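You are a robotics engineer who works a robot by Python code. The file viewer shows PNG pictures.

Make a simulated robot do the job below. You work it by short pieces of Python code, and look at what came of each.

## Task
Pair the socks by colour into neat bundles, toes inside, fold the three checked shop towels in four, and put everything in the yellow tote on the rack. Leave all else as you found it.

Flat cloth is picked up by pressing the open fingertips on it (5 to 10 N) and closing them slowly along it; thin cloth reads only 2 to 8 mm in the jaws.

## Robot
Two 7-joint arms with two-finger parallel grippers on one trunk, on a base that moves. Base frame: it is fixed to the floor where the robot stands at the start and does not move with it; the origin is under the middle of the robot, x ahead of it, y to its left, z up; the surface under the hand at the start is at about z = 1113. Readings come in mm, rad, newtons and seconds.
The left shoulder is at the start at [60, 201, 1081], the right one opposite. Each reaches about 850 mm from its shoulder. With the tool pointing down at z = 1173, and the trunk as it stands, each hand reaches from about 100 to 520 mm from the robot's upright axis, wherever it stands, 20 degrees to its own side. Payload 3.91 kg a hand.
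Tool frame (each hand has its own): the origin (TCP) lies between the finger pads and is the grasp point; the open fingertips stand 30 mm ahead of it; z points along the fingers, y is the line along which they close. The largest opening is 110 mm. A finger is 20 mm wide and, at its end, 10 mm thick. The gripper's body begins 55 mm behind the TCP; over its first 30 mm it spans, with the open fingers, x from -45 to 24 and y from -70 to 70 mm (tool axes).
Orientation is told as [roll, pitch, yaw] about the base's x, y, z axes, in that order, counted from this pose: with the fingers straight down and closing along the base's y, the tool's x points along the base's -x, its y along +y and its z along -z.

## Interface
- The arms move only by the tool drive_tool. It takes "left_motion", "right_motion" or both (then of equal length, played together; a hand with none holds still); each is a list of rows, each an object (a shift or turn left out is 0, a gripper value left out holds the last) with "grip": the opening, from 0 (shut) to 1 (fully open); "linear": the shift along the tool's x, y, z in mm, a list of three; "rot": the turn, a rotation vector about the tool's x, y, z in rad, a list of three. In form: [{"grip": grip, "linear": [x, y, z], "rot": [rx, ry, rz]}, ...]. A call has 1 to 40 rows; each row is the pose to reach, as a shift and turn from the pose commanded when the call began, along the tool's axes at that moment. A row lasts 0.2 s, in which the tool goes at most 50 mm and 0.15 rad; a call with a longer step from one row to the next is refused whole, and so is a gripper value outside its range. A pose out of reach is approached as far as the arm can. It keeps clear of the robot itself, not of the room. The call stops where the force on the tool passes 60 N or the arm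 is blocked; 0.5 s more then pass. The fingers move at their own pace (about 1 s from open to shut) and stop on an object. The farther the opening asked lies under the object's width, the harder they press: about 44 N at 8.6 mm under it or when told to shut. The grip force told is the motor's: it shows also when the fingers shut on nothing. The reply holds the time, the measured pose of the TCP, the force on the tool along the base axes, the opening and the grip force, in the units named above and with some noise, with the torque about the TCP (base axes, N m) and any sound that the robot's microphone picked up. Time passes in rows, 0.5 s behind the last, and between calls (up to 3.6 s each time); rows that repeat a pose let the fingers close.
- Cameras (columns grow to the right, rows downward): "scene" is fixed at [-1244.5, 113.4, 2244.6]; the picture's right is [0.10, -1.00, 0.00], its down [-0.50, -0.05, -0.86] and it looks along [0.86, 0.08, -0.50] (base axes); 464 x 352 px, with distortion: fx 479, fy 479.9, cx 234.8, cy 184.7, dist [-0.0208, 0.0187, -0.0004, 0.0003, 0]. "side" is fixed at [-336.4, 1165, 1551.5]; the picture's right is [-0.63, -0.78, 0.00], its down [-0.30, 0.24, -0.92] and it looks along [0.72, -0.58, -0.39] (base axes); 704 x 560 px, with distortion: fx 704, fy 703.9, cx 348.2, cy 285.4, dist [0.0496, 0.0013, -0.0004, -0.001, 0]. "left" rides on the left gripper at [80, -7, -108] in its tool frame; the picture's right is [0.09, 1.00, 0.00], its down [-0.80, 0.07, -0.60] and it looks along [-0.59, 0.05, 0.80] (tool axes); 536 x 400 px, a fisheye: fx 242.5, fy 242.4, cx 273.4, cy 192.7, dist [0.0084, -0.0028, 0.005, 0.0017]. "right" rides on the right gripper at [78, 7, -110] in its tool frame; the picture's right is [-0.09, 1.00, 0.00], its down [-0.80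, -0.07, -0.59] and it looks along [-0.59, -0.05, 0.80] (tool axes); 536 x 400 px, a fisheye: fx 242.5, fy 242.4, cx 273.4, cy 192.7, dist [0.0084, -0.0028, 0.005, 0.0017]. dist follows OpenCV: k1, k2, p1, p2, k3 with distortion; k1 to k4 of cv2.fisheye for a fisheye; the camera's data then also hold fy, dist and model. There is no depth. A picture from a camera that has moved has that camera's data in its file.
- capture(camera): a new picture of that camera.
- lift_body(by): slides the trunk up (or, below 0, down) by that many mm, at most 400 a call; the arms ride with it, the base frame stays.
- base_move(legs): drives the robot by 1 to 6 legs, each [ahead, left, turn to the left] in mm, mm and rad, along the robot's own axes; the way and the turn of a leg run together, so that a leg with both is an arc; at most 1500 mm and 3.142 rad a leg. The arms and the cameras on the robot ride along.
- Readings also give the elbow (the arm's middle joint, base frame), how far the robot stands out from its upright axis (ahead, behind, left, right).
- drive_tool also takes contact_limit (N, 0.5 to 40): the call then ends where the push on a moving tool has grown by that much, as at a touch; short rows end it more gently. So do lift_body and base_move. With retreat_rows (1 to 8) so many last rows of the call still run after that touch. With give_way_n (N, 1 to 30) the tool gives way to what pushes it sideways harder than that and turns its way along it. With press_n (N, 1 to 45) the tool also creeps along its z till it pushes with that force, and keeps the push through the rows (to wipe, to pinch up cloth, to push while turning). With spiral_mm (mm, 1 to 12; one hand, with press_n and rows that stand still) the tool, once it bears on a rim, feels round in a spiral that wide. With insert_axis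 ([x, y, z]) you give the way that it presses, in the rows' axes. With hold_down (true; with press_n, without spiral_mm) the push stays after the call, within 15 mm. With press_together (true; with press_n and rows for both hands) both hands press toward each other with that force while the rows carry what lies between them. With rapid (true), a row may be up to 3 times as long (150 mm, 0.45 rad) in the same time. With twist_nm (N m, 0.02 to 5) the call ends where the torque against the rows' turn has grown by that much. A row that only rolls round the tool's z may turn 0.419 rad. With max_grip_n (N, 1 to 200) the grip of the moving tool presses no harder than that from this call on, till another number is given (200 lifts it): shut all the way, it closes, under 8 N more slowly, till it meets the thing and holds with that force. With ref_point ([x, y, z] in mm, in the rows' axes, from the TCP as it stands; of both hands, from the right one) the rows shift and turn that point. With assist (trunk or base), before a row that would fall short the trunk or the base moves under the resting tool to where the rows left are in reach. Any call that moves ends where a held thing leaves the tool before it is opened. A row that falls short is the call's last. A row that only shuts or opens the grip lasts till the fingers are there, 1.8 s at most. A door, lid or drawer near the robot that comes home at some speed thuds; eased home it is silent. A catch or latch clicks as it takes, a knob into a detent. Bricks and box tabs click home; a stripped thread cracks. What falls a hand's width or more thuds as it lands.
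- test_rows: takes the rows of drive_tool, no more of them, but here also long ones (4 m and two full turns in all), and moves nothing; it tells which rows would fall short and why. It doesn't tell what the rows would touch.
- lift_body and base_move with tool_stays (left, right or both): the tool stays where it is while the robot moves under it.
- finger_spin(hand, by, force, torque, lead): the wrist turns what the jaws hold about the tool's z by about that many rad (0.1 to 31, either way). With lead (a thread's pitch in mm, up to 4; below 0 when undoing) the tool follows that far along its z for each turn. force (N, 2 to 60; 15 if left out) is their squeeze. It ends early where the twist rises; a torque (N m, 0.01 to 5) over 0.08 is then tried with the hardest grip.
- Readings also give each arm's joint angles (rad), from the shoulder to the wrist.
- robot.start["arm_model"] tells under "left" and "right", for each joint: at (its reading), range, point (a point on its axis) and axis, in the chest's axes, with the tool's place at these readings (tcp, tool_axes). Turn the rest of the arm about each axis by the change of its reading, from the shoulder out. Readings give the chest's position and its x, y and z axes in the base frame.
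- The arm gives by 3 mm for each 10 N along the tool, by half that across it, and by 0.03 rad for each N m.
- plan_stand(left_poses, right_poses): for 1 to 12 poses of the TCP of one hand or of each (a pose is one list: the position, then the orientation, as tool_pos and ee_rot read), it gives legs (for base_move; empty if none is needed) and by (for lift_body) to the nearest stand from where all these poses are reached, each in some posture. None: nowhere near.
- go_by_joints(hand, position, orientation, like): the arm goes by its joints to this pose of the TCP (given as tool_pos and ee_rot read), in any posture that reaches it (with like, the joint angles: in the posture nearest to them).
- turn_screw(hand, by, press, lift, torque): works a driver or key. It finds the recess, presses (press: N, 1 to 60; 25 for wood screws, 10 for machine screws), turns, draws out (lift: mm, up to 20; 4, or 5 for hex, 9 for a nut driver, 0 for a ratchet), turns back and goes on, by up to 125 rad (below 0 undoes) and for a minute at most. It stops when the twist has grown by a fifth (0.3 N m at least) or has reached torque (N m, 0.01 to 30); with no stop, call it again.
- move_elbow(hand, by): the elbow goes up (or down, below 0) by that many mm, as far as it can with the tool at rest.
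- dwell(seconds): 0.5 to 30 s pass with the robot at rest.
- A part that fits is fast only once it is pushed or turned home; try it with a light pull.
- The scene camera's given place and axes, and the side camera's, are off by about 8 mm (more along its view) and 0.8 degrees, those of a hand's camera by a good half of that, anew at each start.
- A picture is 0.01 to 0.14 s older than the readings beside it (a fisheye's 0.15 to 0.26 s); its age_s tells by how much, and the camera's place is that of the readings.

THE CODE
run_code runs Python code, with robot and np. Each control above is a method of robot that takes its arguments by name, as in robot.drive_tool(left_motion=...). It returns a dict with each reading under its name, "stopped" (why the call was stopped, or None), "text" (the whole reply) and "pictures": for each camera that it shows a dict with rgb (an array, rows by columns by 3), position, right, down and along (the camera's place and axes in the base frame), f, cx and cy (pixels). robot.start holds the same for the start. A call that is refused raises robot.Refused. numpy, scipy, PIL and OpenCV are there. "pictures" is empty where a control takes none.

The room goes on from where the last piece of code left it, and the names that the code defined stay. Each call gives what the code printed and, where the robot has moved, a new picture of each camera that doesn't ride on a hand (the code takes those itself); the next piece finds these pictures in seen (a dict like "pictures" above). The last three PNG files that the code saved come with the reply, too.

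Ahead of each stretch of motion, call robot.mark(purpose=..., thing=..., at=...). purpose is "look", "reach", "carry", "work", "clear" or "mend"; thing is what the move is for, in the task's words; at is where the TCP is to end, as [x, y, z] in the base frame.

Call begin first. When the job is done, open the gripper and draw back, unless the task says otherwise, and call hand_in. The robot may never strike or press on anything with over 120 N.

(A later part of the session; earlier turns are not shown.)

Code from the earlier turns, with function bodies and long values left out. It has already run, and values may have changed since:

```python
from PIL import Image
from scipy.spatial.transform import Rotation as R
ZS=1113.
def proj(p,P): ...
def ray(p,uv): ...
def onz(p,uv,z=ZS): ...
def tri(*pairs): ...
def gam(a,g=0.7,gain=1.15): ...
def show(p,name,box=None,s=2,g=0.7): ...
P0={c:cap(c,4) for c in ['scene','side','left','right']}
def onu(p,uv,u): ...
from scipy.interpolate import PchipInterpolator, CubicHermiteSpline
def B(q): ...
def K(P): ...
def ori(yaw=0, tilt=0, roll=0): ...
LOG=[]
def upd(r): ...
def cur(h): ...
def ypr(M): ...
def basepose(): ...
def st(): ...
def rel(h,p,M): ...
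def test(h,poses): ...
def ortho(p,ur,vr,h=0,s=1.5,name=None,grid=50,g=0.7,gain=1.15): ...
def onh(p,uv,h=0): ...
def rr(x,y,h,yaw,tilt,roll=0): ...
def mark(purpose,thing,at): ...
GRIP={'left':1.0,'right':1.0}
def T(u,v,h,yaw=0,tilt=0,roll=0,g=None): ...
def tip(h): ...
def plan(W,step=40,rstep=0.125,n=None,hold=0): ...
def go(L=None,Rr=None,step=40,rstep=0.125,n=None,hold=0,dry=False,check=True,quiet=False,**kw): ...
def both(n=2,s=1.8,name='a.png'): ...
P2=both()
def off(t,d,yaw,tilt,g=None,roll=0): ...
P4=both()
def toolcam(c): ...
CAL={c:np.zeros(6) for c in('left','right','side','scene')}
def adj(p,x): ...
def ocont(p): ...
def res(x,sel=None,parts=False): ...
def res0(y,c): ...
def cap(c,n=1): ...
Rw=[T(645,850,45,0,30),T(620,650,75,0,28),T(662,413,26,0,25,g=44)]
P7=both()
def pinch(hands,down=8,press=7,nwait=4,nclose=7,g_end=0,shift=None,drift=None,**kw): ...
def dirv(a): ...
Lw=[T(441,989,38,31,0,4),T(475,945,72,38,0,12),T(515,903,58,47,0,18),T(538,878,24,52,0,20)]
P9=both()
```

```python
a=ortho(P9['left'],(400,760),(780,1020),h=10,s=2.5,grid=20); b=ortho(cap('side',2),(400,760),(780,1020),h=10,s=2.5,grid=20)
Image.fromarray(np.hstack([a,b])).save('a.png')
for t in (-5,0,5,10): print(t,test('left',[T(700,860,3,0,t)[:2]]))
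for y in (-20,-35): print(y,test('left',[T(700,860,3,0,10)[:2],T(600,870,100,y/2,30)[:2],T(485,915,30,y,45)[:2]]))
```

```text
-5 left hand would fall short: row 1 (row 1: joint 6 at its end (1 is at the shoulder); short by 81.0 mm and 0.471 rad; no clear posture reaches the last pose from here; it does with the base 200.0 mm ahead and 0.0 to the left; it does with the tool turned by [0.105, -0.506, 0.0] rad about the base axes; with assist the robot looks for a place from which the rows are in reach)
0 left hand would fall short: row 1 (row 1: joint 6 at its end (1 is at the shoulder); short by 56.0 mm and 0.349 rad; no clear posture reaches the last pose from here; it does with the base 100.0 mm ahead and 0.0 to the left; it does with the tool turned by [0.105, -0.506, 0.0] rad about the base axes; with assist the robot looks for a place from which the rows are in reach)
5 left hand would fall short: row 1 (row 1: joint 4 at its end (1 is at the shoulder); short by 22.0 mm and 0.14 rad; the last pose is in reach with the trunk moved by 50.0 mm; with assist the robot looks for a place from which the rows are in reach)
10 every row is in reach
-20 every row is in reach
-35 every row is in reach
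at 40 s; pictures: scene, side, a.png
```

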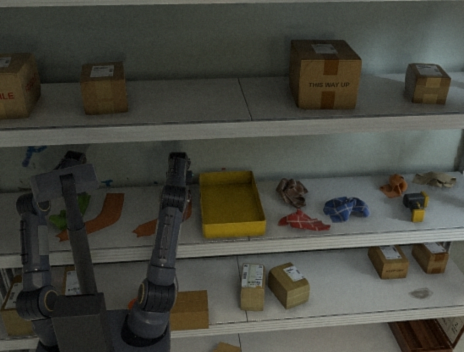

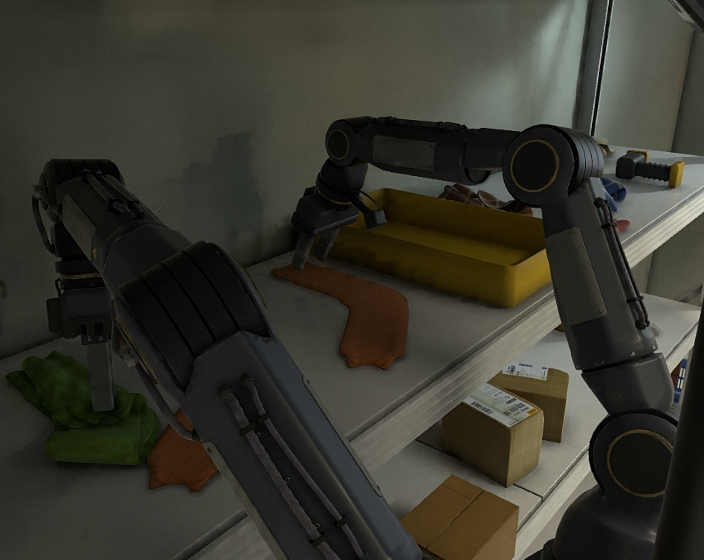

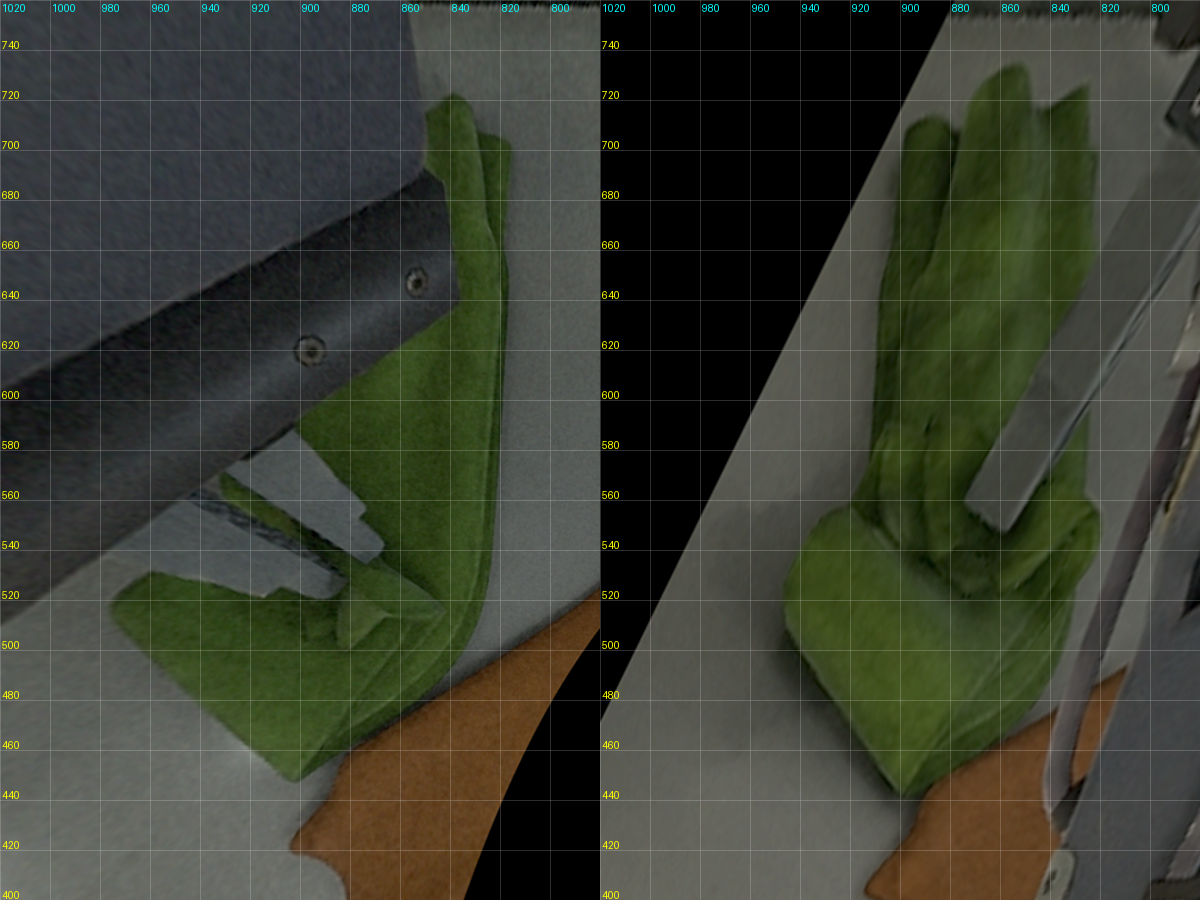

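```python
a=adj(P0['side'],CAL['side']); b=adj(P2['right'],CAL['right']); c=adj(P4['right'],CAL['right']); d=adj(P0['scene'],CAL['scene'])
for prs in ([(a,(202,275)),(b,((1422-965)/1.8,378/1.8)),(c,((1233-965)/1.8,301/1.8))],[(a,(91,300)),(b,((1712-965)/1.8,351/1.8))],[(a,(80.5,322)),(b,((1700-965)/1.8,378/1.8))]):
    X,e=tri(*prs); print(np.round(K(X)),np.round(e,1))
for u in (683,660,640):
  for y in (90,-90): print(u,y,test('left',[T(600,860,50,y/2,10)[:2],T(u,860,3,y,0)[:2]]))
```

```text
[794. 529.   6.] [1.9 0.7 1.5]
[782. 732.  20.] [12.3 12.3]
[809. 741.   5.] [11.6 11.6]
683 90 left hand would fall short: row 2 (row 2: joint 4, 6 at its end (1 is at the shoulder); short by 22.0 mm and 0.175 rad; the last pose is in reach with the trunk moved by 50.0 mm; with assist the robot looks for a place from which the rows are in reach)
683 -90 left hand would fall short: row 2 (row 2: joint 4, 6 at its end (1 is at the shoulder); short by 21.0 mm and 0.175 rad; the last pose is in reach with the trunk moved by 50.0 mm; with assist the robot looks for a place from which the rows are in reach)
660 90 every row is in reach
660 -90 every row is in reach
640 90 every row is in reach
640 -90 every row is in reach
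at 40 s; pictures: scene, side
```

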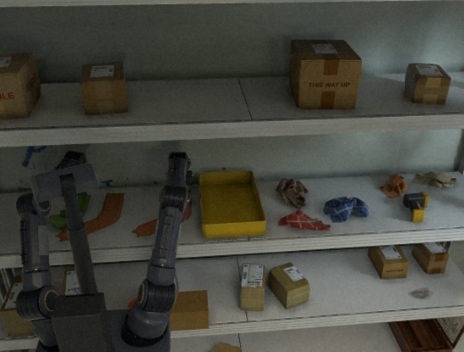

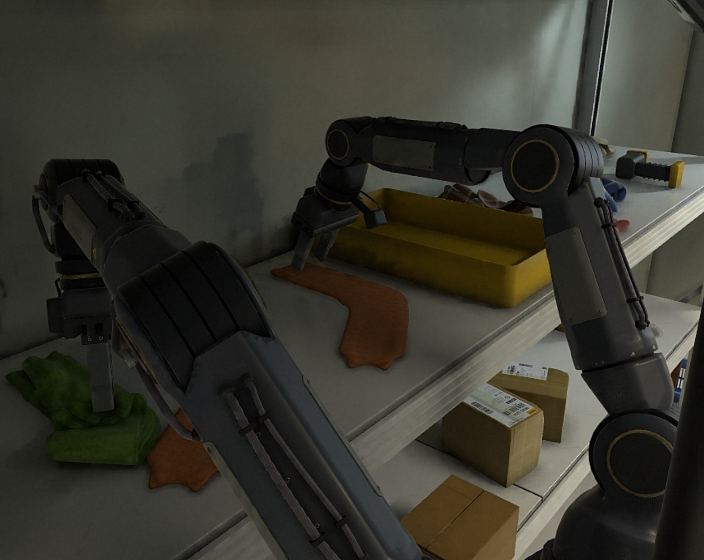

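```python
mark('clear','green socks',(553,866,60))
go([T(540,876,19,52,0,20,g=8),T(549,869,24,52,0,18,g=32)],n=5,quiet=True)
r=upd(robot.lift_body(by=58)); st()
P10=both()
show(cap('side',2),'b.png',(0,300,260,520),s=4)
```

```text
left tcp [557.1 862.9 108.7] ytr [51.8 -0.2 18.2] gap 32.2 gf 0.1 F [-0.2 -0.3 -0.4] elbow [309. 921. 270.] q [-0.28  0.8   0.07  0.76 -0.5   1.98  1.19]
right tcp [651.5 412.3 109. ] ytr [ 0.3 25.2  0.3] gap 44.5 gf 0.2 F [-0.2  0.2 -0.2] elbow [249. 430. 306.] q [-0.17  0.56 -0.28  1.04 -0.17  1.1  -0.08]
base [ 1.40930e+01  6.99266e+02 -3.00000e-03] t 42.4 trunk [-583.0, 7.0] stopped None
at 42 s; pictures: scene, side, a.png, b.png
```

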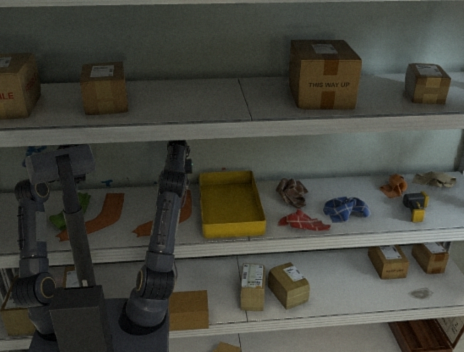

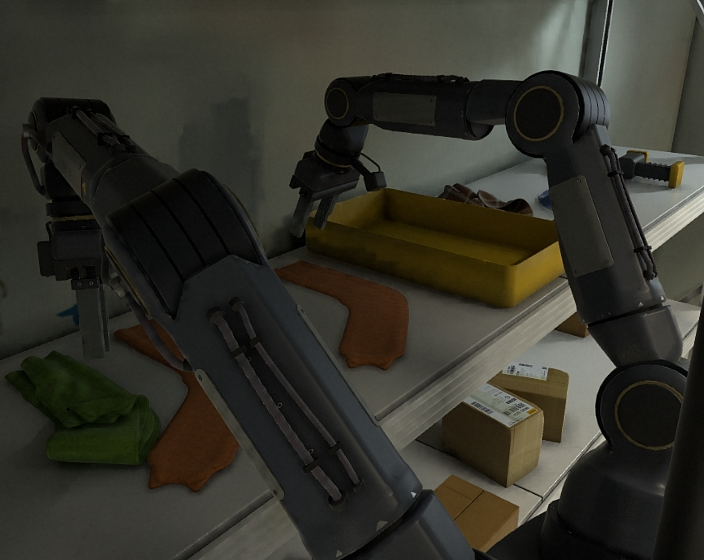

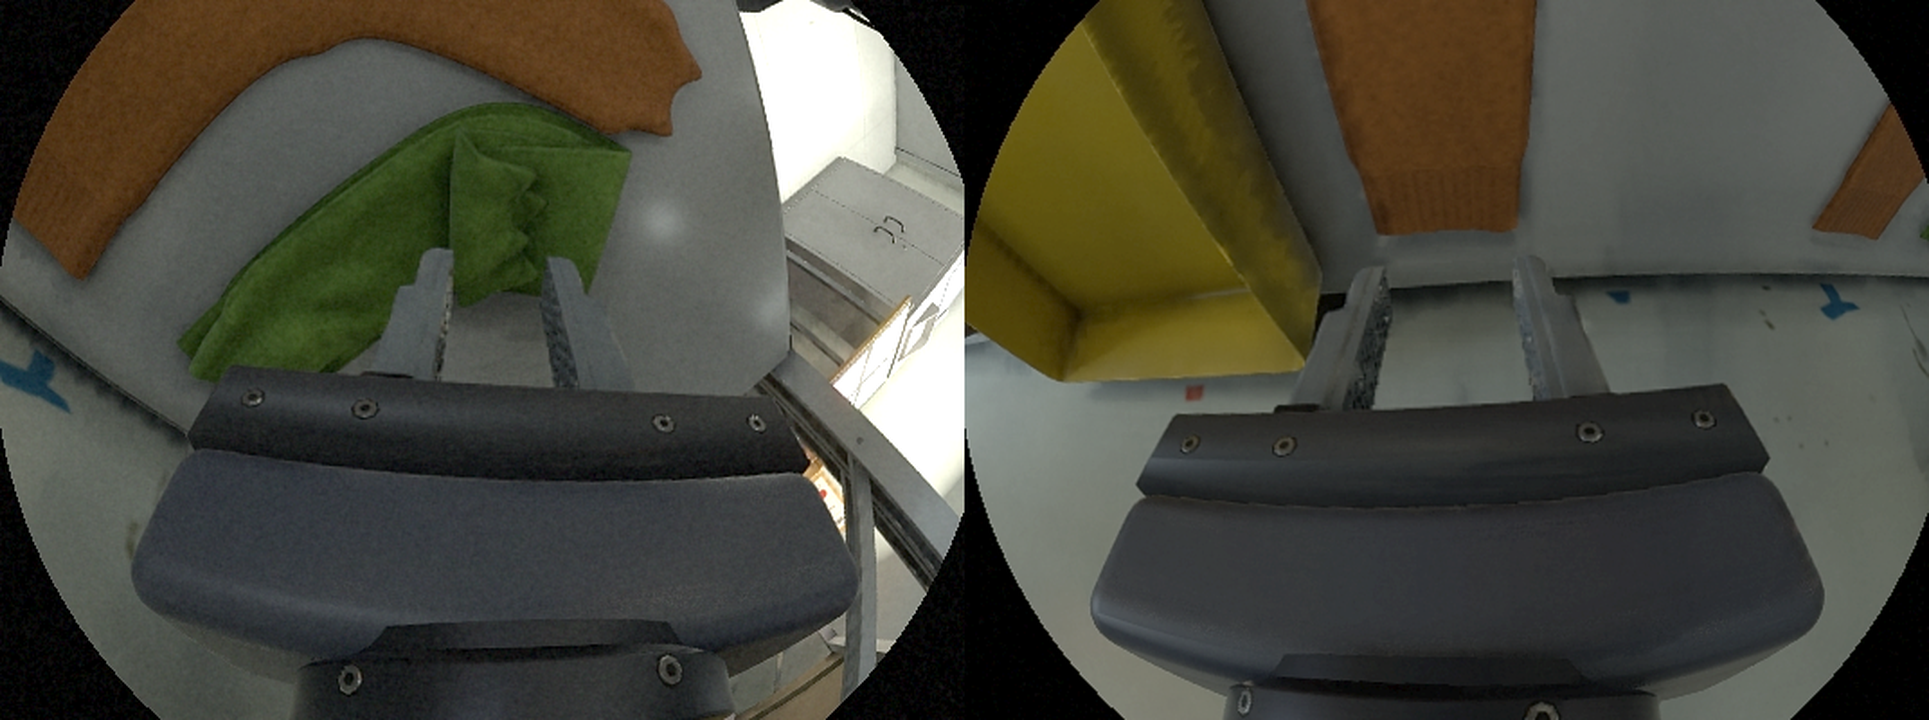

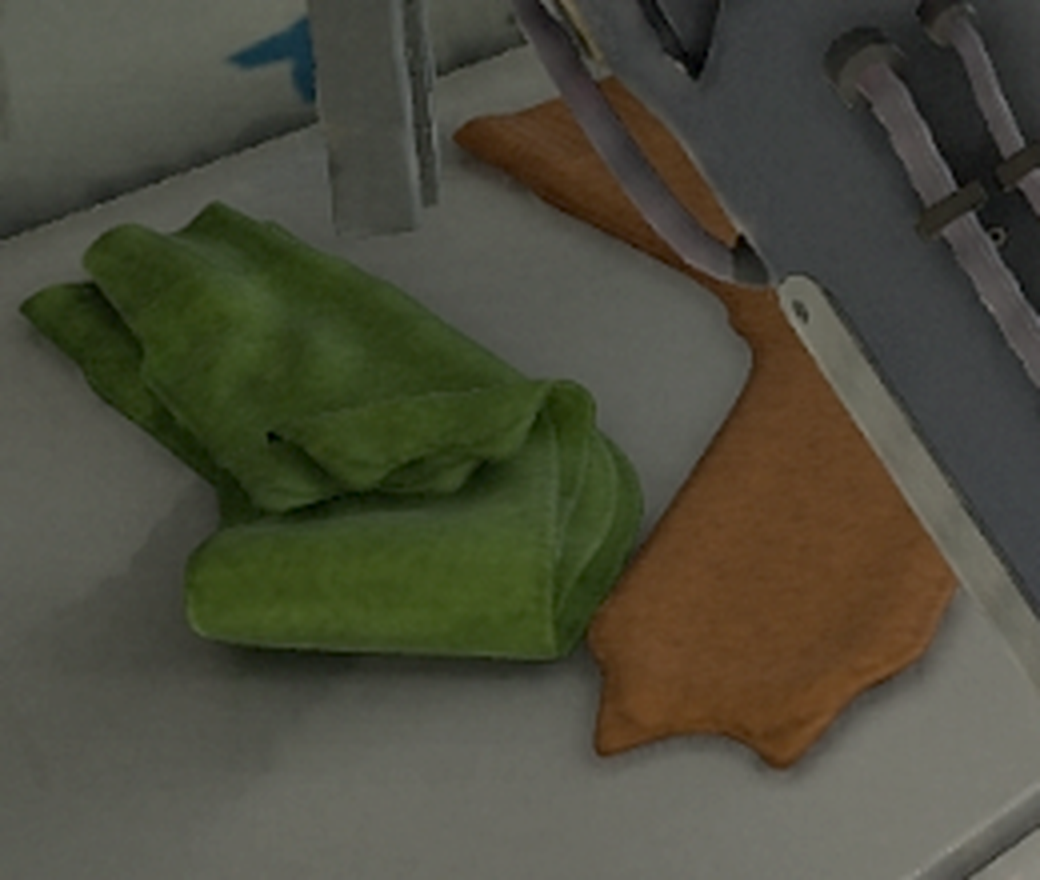

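```python
import inspect
def plan(W,step=40,rstep=0.125,n=None,hold=0):
    hs=list(W); D={}
    for h in hs:
        p0,M0=cur(h); P=[p0];Q=[np.zeros(3)];G=[GRIP[h]]
        for p,M,g in W[h]:
            P.append(p); q=R.from_matrix(M0.T@M).as_rotvec()
            a=np.linalg.norm(q)
            if a>1e-6:
                q2=q*(a-2*np.pi)/a
                if np.linalg.norm(q2-Q[-1])<np.linalg.norm(q-Q[-1]): q=q2
            Q.append(q); G.append(G[-1] if g is None else g)
        P,Q,G=map(np.array,(P,Q,G))
        d=np.maximum.reduce([np.linalg.norm(np.diff(P,axis=0),axis=1)/step,np.linalg.norm(np.diff(Q,axis=0),axis=1)/rstep,np.abs(np.diff(G))/0.22])+0.05
        D[h]=[P,Q,G,d,p0,M0]
    if len(hs)==2 and len(D[hs[0]][3])==len(D[hs[1]][3]):
        d=np.maximum(D[hs[0]][3],D[hs[1]][3]); D[hs[0]][3]=D[hs[1]][3]=d
    N=n or int(np.ceil(max(D[h][3].sum() for h in hs)*1.1+1.5))
    while True:
        w=np.minimum(1,np.minimum(np.arange(N)+0.7,N-np.arange(N)-0.4)/2.2); s=np.cumsum(w)/w.sum()
        out={};ok=True;absp={}
        for h in hs:
            P,Q,G,d,p0,M0=D[h]; t=np.r_[0,np.cumsum(d)]/d.sum()
            Ps=PchipInterpolator(t,P)(s);Qs=PchipInterpolator(t,Q)(s);Gs=np.interp(s,t,G)
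            if np.linalg.norm(np.diff(np.vstack([P[0],Ps]),axis=0),axis=1).max()>48: ok=False
            Rs=R.from_rotvec(np.vstack([np.zeros(3),Qs]))
            if (Rs[:-1].inv()*Rs[1:]).magnitude().max()>0.146: ok=False
            rows=[dict(linear=[float(x) for x in M0.T@(p-p0)],rot=[float(x) for x in R.from_rotvec(q).as_rotvec()],grip=float(np.clip(g,0,1))) for p,q,g in zip(Ps,Qs,Gs)]
            out[h+'_motion']=rows+[rows[-1]]*hold
            absp[h]=[(p,M0@R.from_rotvec(q).as_matrix()) for p,q in zip(Ps,Qs)]
        if ok: break
        N+=1
    warn=[]
    for h in hs:
        for p,M in absp[h]:
            w=p-205*M[:,2]
            if w[2]+ZS>1499 and w[0]>235: warn.append(('wrist high',h,np.round(w)))
            body=np.array([p+M@np.array([x,y,z]) for x in(-45,24) for y in(-72,72) for z in(-55,-120)]+[p+M@np.array([x,y,z]) for x in(60,100) for y in(-25,25) for z in(-88,-128)])
            if body[:,0].max()>778: warn.append(('wall',h,np.round(p)))
            on=body[(body[:,0]>295)]
            if len(on) and on[:,2].min()<8: warn.append(('shelf',h,np.round(p)))
            tt=on[(on[:,1]>TOTE[0]-8)&(on[:,1]<TOTE[1]+8)]
            if len(tt) and tt[:,2].min()<92: warn.append(('tote',h,np.round(p)))
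    if warn: print('WARN',warn[:3],len(warn))
    plan.warn=warn
    return out
TOTE=(75,340)
def go(L=None,Rr=None,step=40,rstep=0.125,n=None,hold=0,dry=False,check=True,quiet=False,force=False,**kw):
    W={}
    if L: W['left']=L
    if Rr: W['right']=Rr
    rows=plan(W,step,rstep,n,hold)
    if check or dry:
        t=robot.test_rows(**rows)['text']
        if dry: print(len(list(rows.values())[0]),'rows:',t); return
        if 'every row is in reach' not in t or 'short' in t: print('NOT RUN:',t); raise RuntimeError('reach')
    if plan.warn and not force: raise RuntimeError('warn')
    r=upd(robot.drive_tool(**rows,**kw))
    for h in W: GRIP[h]=rows[h+'_motion'][-1]['grip']
    LOG.append(r['text'])
    if r['stopped']: print('STOPPED',r['stopped'])
    for ln in r['text'].split('\n'):
        if any(k in ln.lower() for k in('sound','heard','thud','short')): print(ln)
    if not quiet: st()
    return r
for u in (686,690): print(u,test('left',[T(640,860,50,75,0,5)[:2],T(u,860,28,90,0)[:2],T(u,860,2,90,0)[:2]]))
print(test('left',[T(686,860,2,90,0)[:2],T(600,870,95,78,0,-25)[:2],T(500,915,45,58,0,-50)[:2]]))
Lw=[T(635,861,60,74,0,6),T(686,860,27,90,0,0,g=34)]
go(Lw,dry=True)
```

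```text
686 left hand would fall short: row 2 (row 2: joint 4 at its end (1 is at the shoulder); short by 13.0 mm and 0.07 rad; another posture of the arm reaches the last pose; with assist the robot looks for a place from which the rows are in reach)
690 left hand would fall short: row 2 (row 2: joint 4, 6 at its end (1 is at the shoulder); short by 23.0 mm and 0.122 rad; another posture of the arm reaches the last pose; with assist the robot looks for a place from which the rows are in reach)
every row is in reach
9 rows: left hand would fall short: row 7, 8, 9 (row 7: joint 4, 6 at its end (1 is at the shoulder); short by 5.0 mm and 0.017 rad; no clear posture reaches the last pose from here; it does with the base 100.0 mm ahead and 0.0 to the left; it does with the tool turned by [0.052, -0.262, 0.0] rad about the base axes; with assist the robot looks for a place from which the rows are in reach)
at 42 s; pictures: scene, side
```

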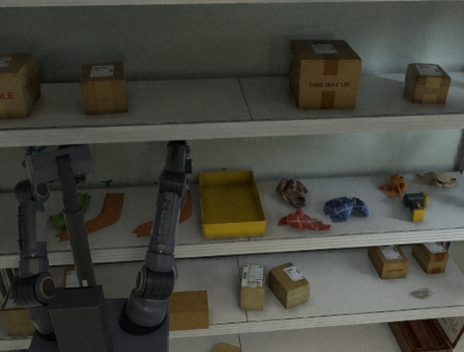

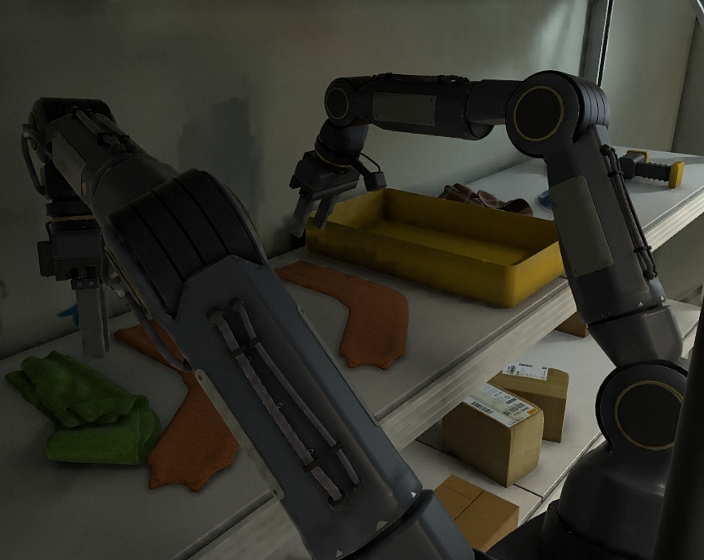

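```python
mark('reach','green socks, cuffs',(688,860,57))
r=upd(robot.base_move(legs=[[26,0,0]])); print(basepose(),r['stopped'])
Lw=[T(645,861,58,74,0,6),T(688,860,28,90,0,-1,g=32)]
go(Lw)
P11=both()
ortho(P11['left'],(560,780),(760,960),h=6,s=3.5,grid=20,name='b.png')
```

```text
(np.float64(19.14411501440664), np.float64(706.163120575066), np.float64(-0.002312174865316735)) stopped in leg 1: the robot was blocked (the scanner: something stands in the base's way); the commanded pose is now the measured one
NOT RUN: left hand would fall short: row 6, 7 (row 6: joint 6 at its end (1 is at the shoulder); short by 5.0 mm and 0.017 rad; another posture of the arm reaches the last pose; with assist the robot looks for a place from which the rows are in reach)
Traceback (most recent call last):
  File "code21", line 5, in <module>
    go(Lw)
    ~~^^^^
  File "code20", line 57, in go
    if 'every row is in reach' not in t or 'short' in t: print('NOT RUN:',t); raise RuntimeError('reach')
                                                                              ^^^^^^^^^^^^^^^^^^^^^^^^^^^
RuntimeError: reach
at 45 s; pictures: scene, side
```

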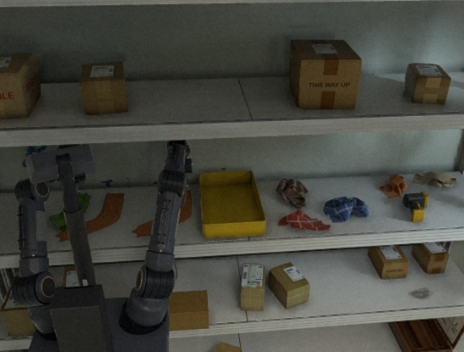

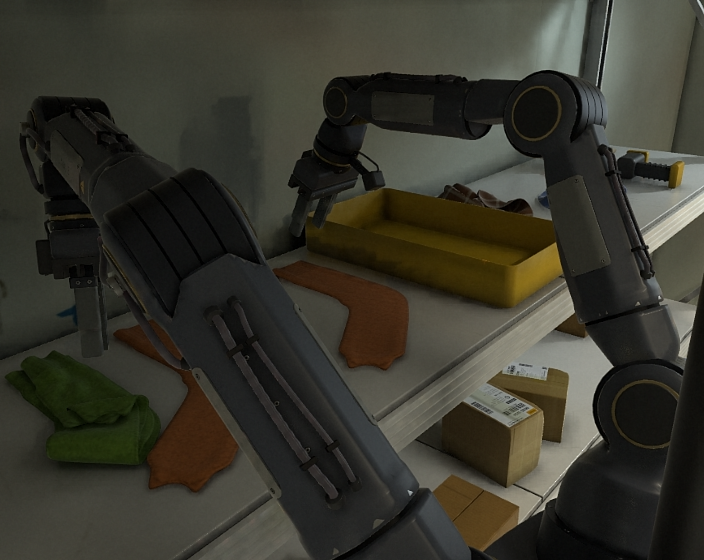

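```python
print(r['text'][-400:])
Lw=[T(635,862,58,74,0,0),T(684,860,27,90,0,-5,g=32)]
go(Lw,dry=True); print(test('left',[Lw[0][:2],Lw[1][:2],T(687,860,8,90,0,-1.5)[:2],T(687,860,1,90,0,-1)[:2]]))
go(Lw)
P11=both()
ortho(P11['left'],(560,780),(760,960),h=6,s=3.5,grid=20,name='b.png')
```

```text
avel left (down, up): [-583.0, 7.0]
robot x, y, heading: [-128.7, 694.6, 0.208]
stands out: [660.0, 290.0, 290.0, 340.0]
chest position: [-126.6, 691.7, 1139.0]
chest axes: [[0.9787, 0.2054, -0.0025], [-0.2054, 0.9787, 0.0003], [0.0025, 0.0002, 1.0]]
stops so far: 1
stopped in leg 1: the robot was blocked (the scanner: something stands in the base's way); the commanded pose is now the measured one
9 rows: every row is in reach
every row is in reach
left tcp [681.4 860.1  56.9] ytr [90.2  0.2 -4.8] gap 32.2 gf 0.1 F [-0.3 -0.1 -0.3] elbow [356. 912. 219.] q [-0.21  1.    0.    0.5  -0.36  1.63  1.74]
right tcp [654.1 412.3 110. ] ytr [ 0.3 25.2  0.3] gap 44.5 gf 0.1 F [-0.3  0.1 -0.1] elbow [252. 431. 307.] q [-0.17  0.55 -0.28  1.04 -0.17  1.1  -0.08]
base [ 1.91650e+01  7.06261e+02 -2.00000e-03] t 47.1 trunk [-583.0, 7.0] stopped None
at 47 s; pictures: scene, side, a.png, b.png
```

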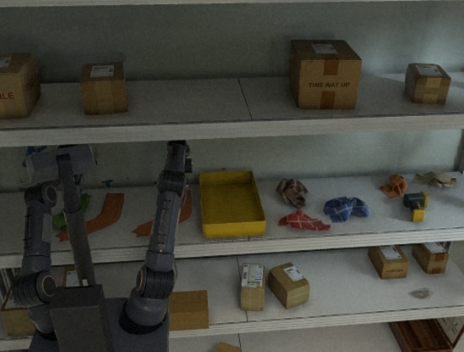

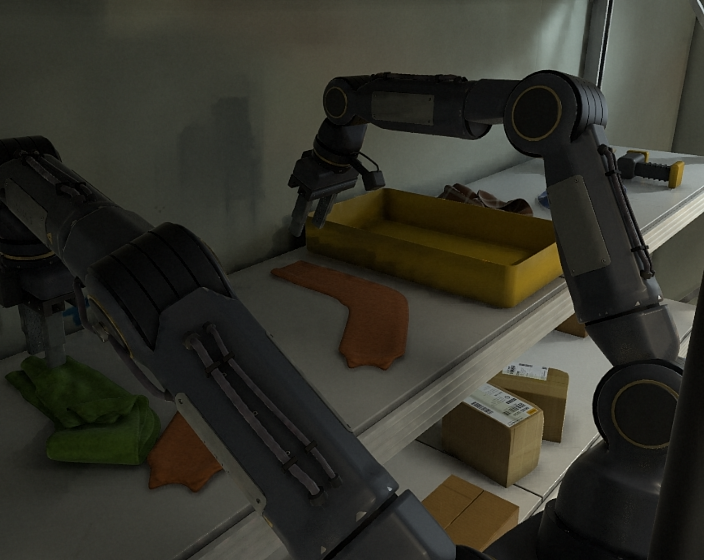

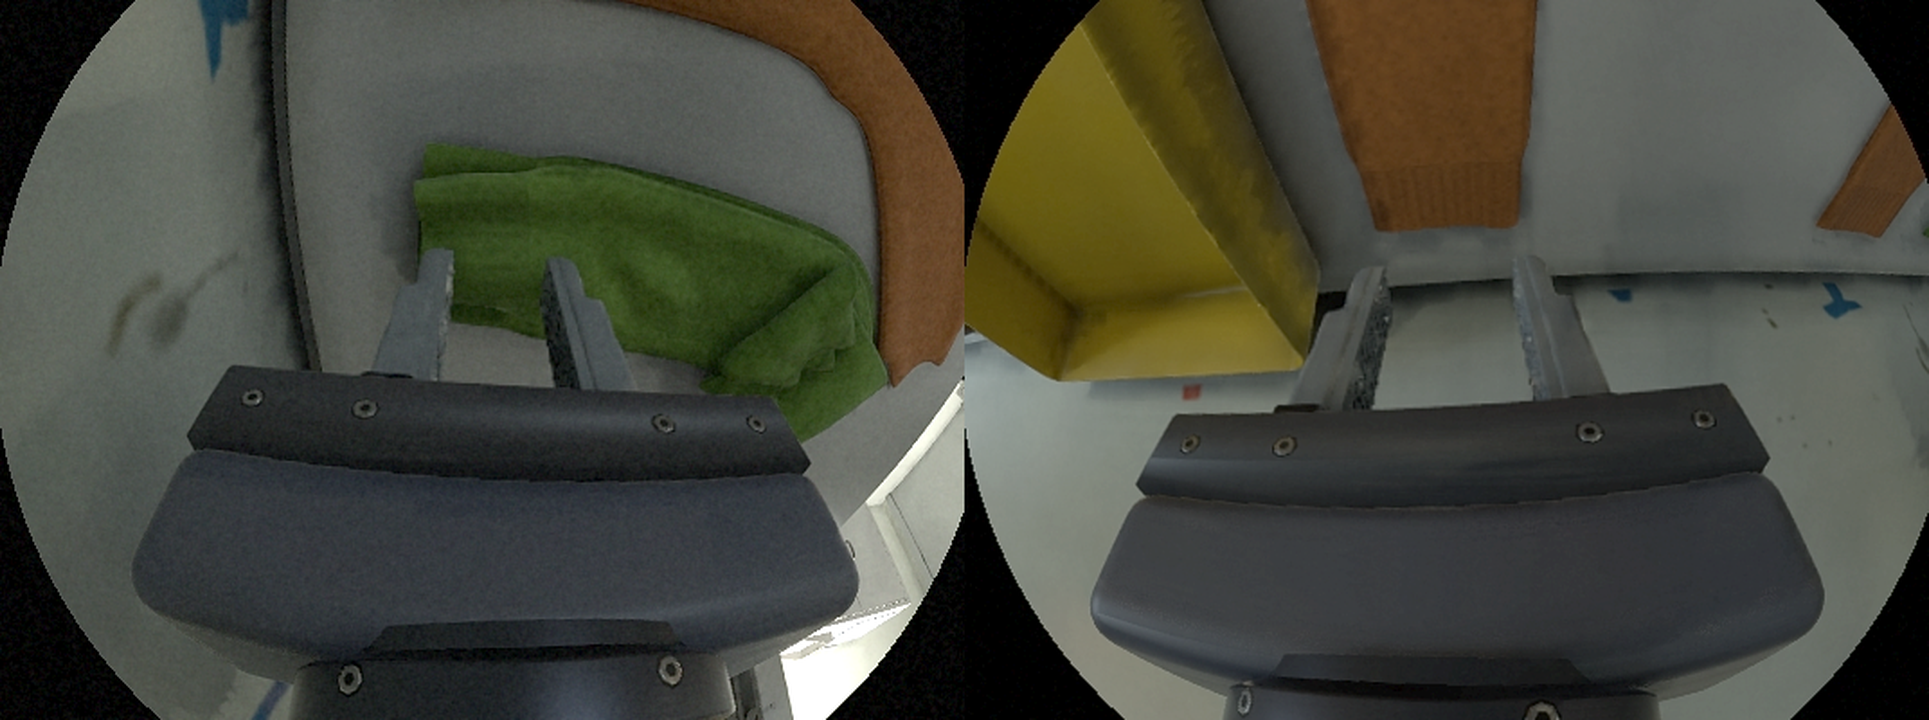

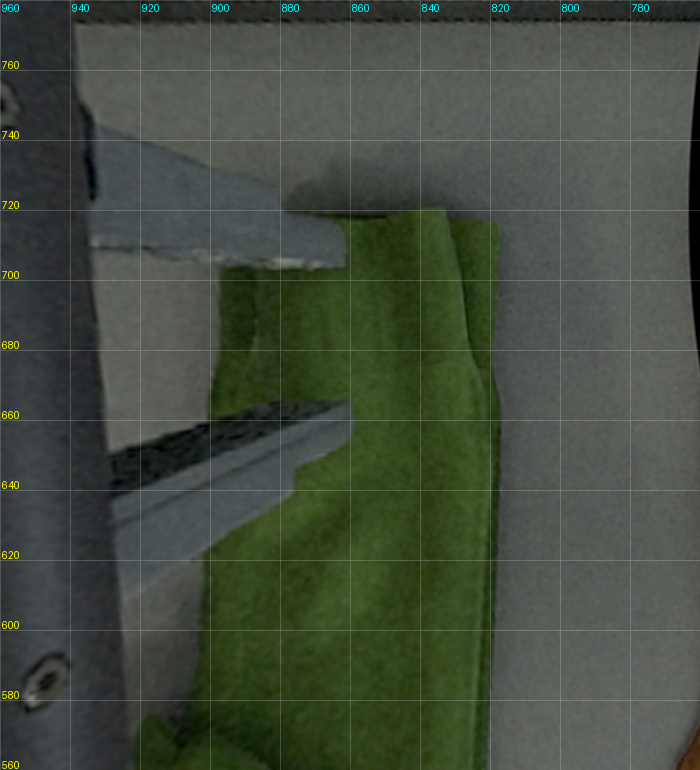

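```python
def pinch2(L=None,Rr=None,press=7,nwait=3,nclose=6,drift=None,ngo=3,g_end=0,**kw):
    """L/Rr: a T(...) pose just above contact; go there, press, close (with drift)"""
    rows={}
    for h,w in(('left',L),('right',Rr)):
        if w is None: continue
        p0,M0=cur(h); p,M,g=w; g0=GRIP[h] if g is None else g; ge=g_end/110.
        d=M0.T@(p-p0); q=R.from_matrix(M0.T@M).as_rotvec()
        dr=np.zeros(3) if not drift or h not in drift else M0.T@np.r_[drift[h][:2],0.]
        lat=M0.T@np.r_[(p-p0)[:2],0]; ver=d-lat
        f=lambda v:[float(x) for x in v]
        rr_=[dict(linear=f(lat*min(1,1.5*(i+1)/ngo)+ver*np.sin(np.pi/2*(i+1)/ngo)**1.5),rot=f(q*min(1,1.2*(i+1)/ngo)),grip=g0) for i in range(ngo)]
        rr_+=[dict(linear=f(d),rot=f(q),grip=g0)]*nwait
        rr_+=[dict(linear=f(d+dr*i/nclose),rot=f(q),grip=float(g0+(ge-g0)*min(i+1,nclose)/nclose)) for i in range(nclose+1)]
        rows[h+'_motion']=rr_
    t=robot.test_rows(**rows)['text']
    if 'every row is in reach' not in t or 'short' in t: print('NOT RUN:',t); raise RuntimeError('reach')
    r=upd(robot.drive_tool(**rows,press_n=press,**kw)); LOG.append(r['text'])
    for k in rows: GRIP[k[:-7]]=g_end/110.
    if r['stopped']: print('STOPPED',r['stopped'])
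    st(); print('tips',{k:np.round(tip(k[:-7]),1) for k in rows}); return r
r=pinch2(T(689,860,8,90,0,-1.2),drift={'left':[-13,0]})
P12=both()
```

```text
left tcp [676.7 859.9  34.5] ytr [89.8 -0.  -1.5] gap 2.6 gf 43.6 F [ 1.1 -0.4  6.7] elbow [362. 912. 210.] q [-0.19  1.02  0.    0.51 -0.35  1.64  1.74]
right tcp [654.1 412.1 109.9] ytr [ 0.3 25.2  0.3] gap 44.5 gf 0.0 F [ 0.   0.  -0.3] elbow [252. 431. 306.] q [-0.17  0.56 -0.28  1.04 -0.17  1.1  -0.08]
base [ 1.92420e+01  7.06142e+02 -2.00000e-03] t 50.5 trunk [-583.0, 7.0] stopped None
tips {'left_motion': array([677.5, 859.9,   4.5])}
at 51 s; pictures: scene, side, a.png
```

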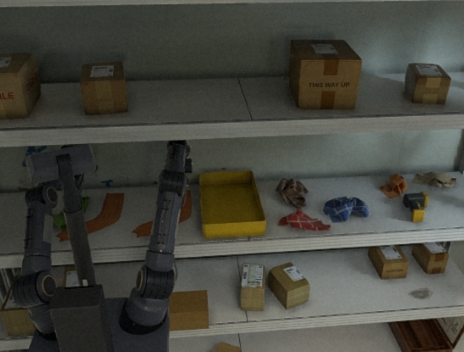

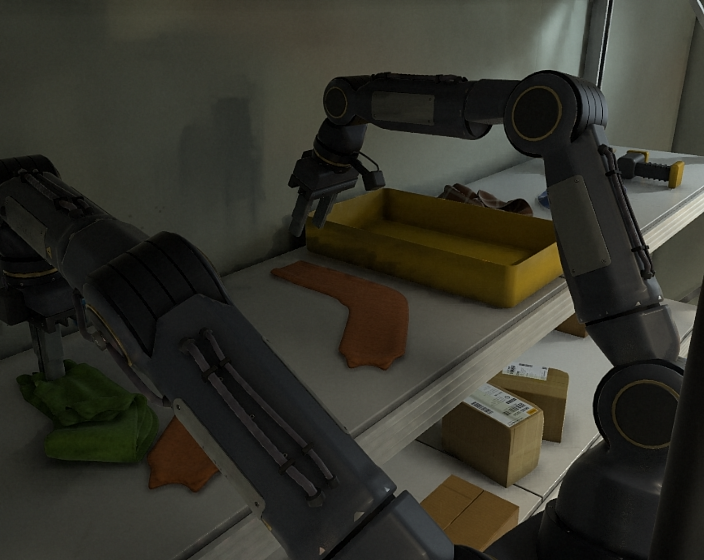

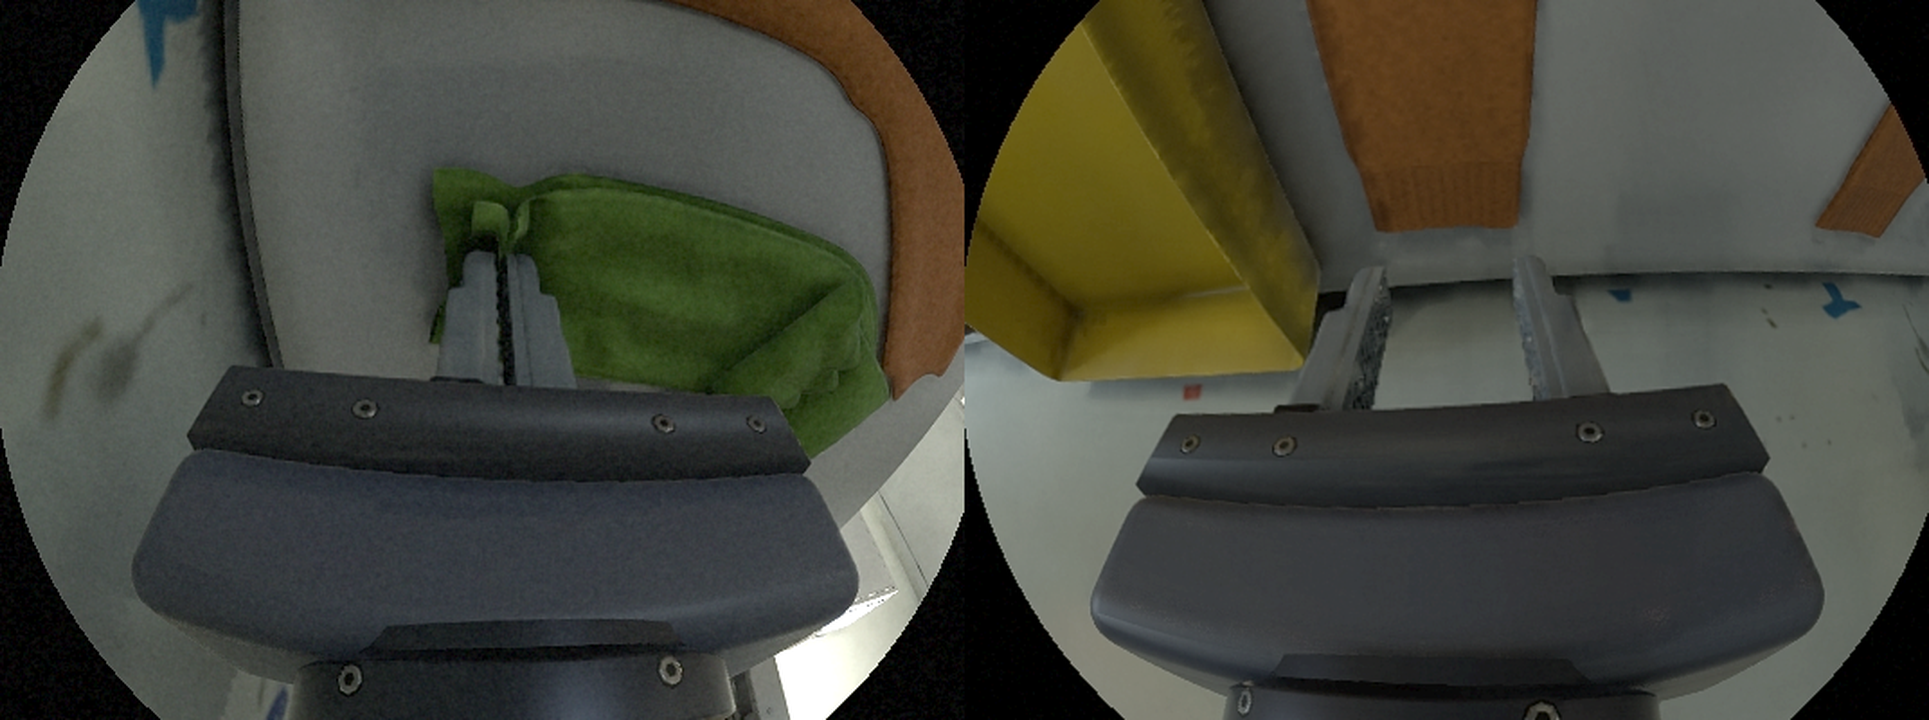

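```python
ortho(P12['left'],(560,780),(760,960),h=4,s=3.5,grid=20,name='b.png')
mark('mend','green socks, cuffs',(660,860,33))
go([T(677,860,13,90,0,-1,g=6),T(675,860,13,90,0,1,g=46)],n=5,hold=1,quiet=True)
P13=both()
```

```text
at 52 s; pictures: scene, side, b.png, a.png
```

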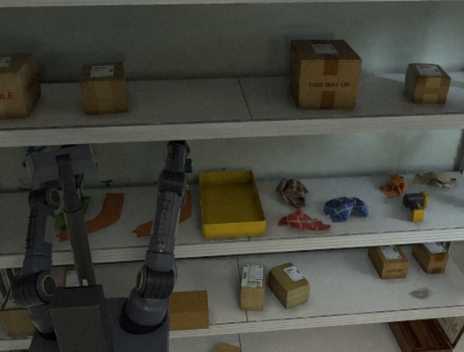

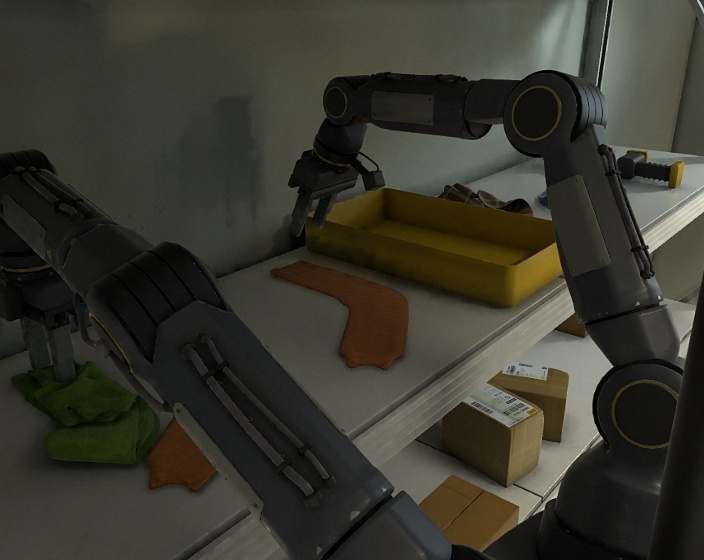

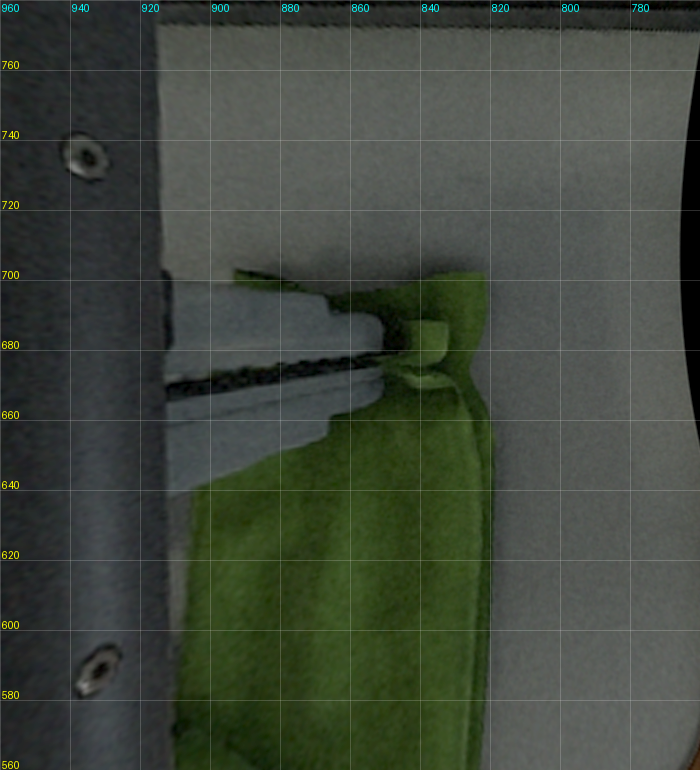

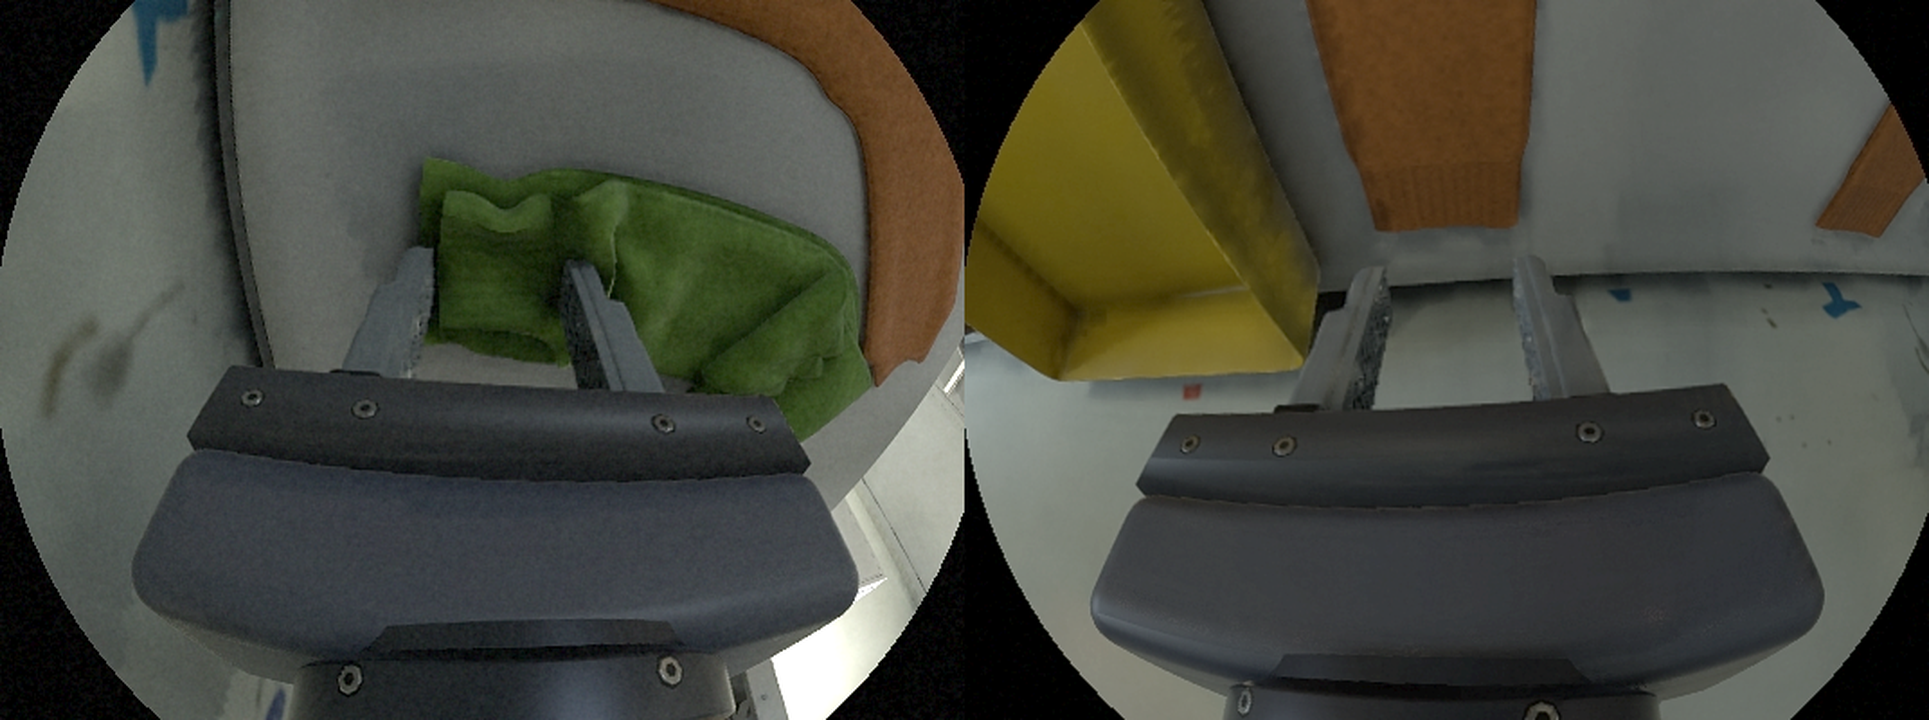

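```python
r=pinch2(T(672,860,5,90,0,2),press=8,ngo=2,nclose=7,drift={'left':[-12,0]})
P14=both()
```

```text
left tcp [660.9 860.4  32.7] ytr [90.1 -0.1  2.2] gap 8.1 gf 41.4 F [ 1.4 -0.3  7.5] elbow [359. 915. 214.] q [-0.19  1.01  0.    0.55 -0.34  1.69  1.75]
right tcp [654.1 412.1 109.9] ytr [ 0.3 25.2  0.3] gap 44.5 gf 0.0 F [-0.1  0.1 -0.3] elbow [252. 431. 306.] q [-0.17  0.56 -0.28  1.04 -0.17  1.1  -0.08]
base [ 1.9263e+01  7.0624e+02 -2.0000e-03] t 55.3 trunk [-583.0, 7.0] stopped None
tips {'left_motion': array([659.7, 860.3,   2.7])}
at 55 s; pictures: scene, side, a.png
```

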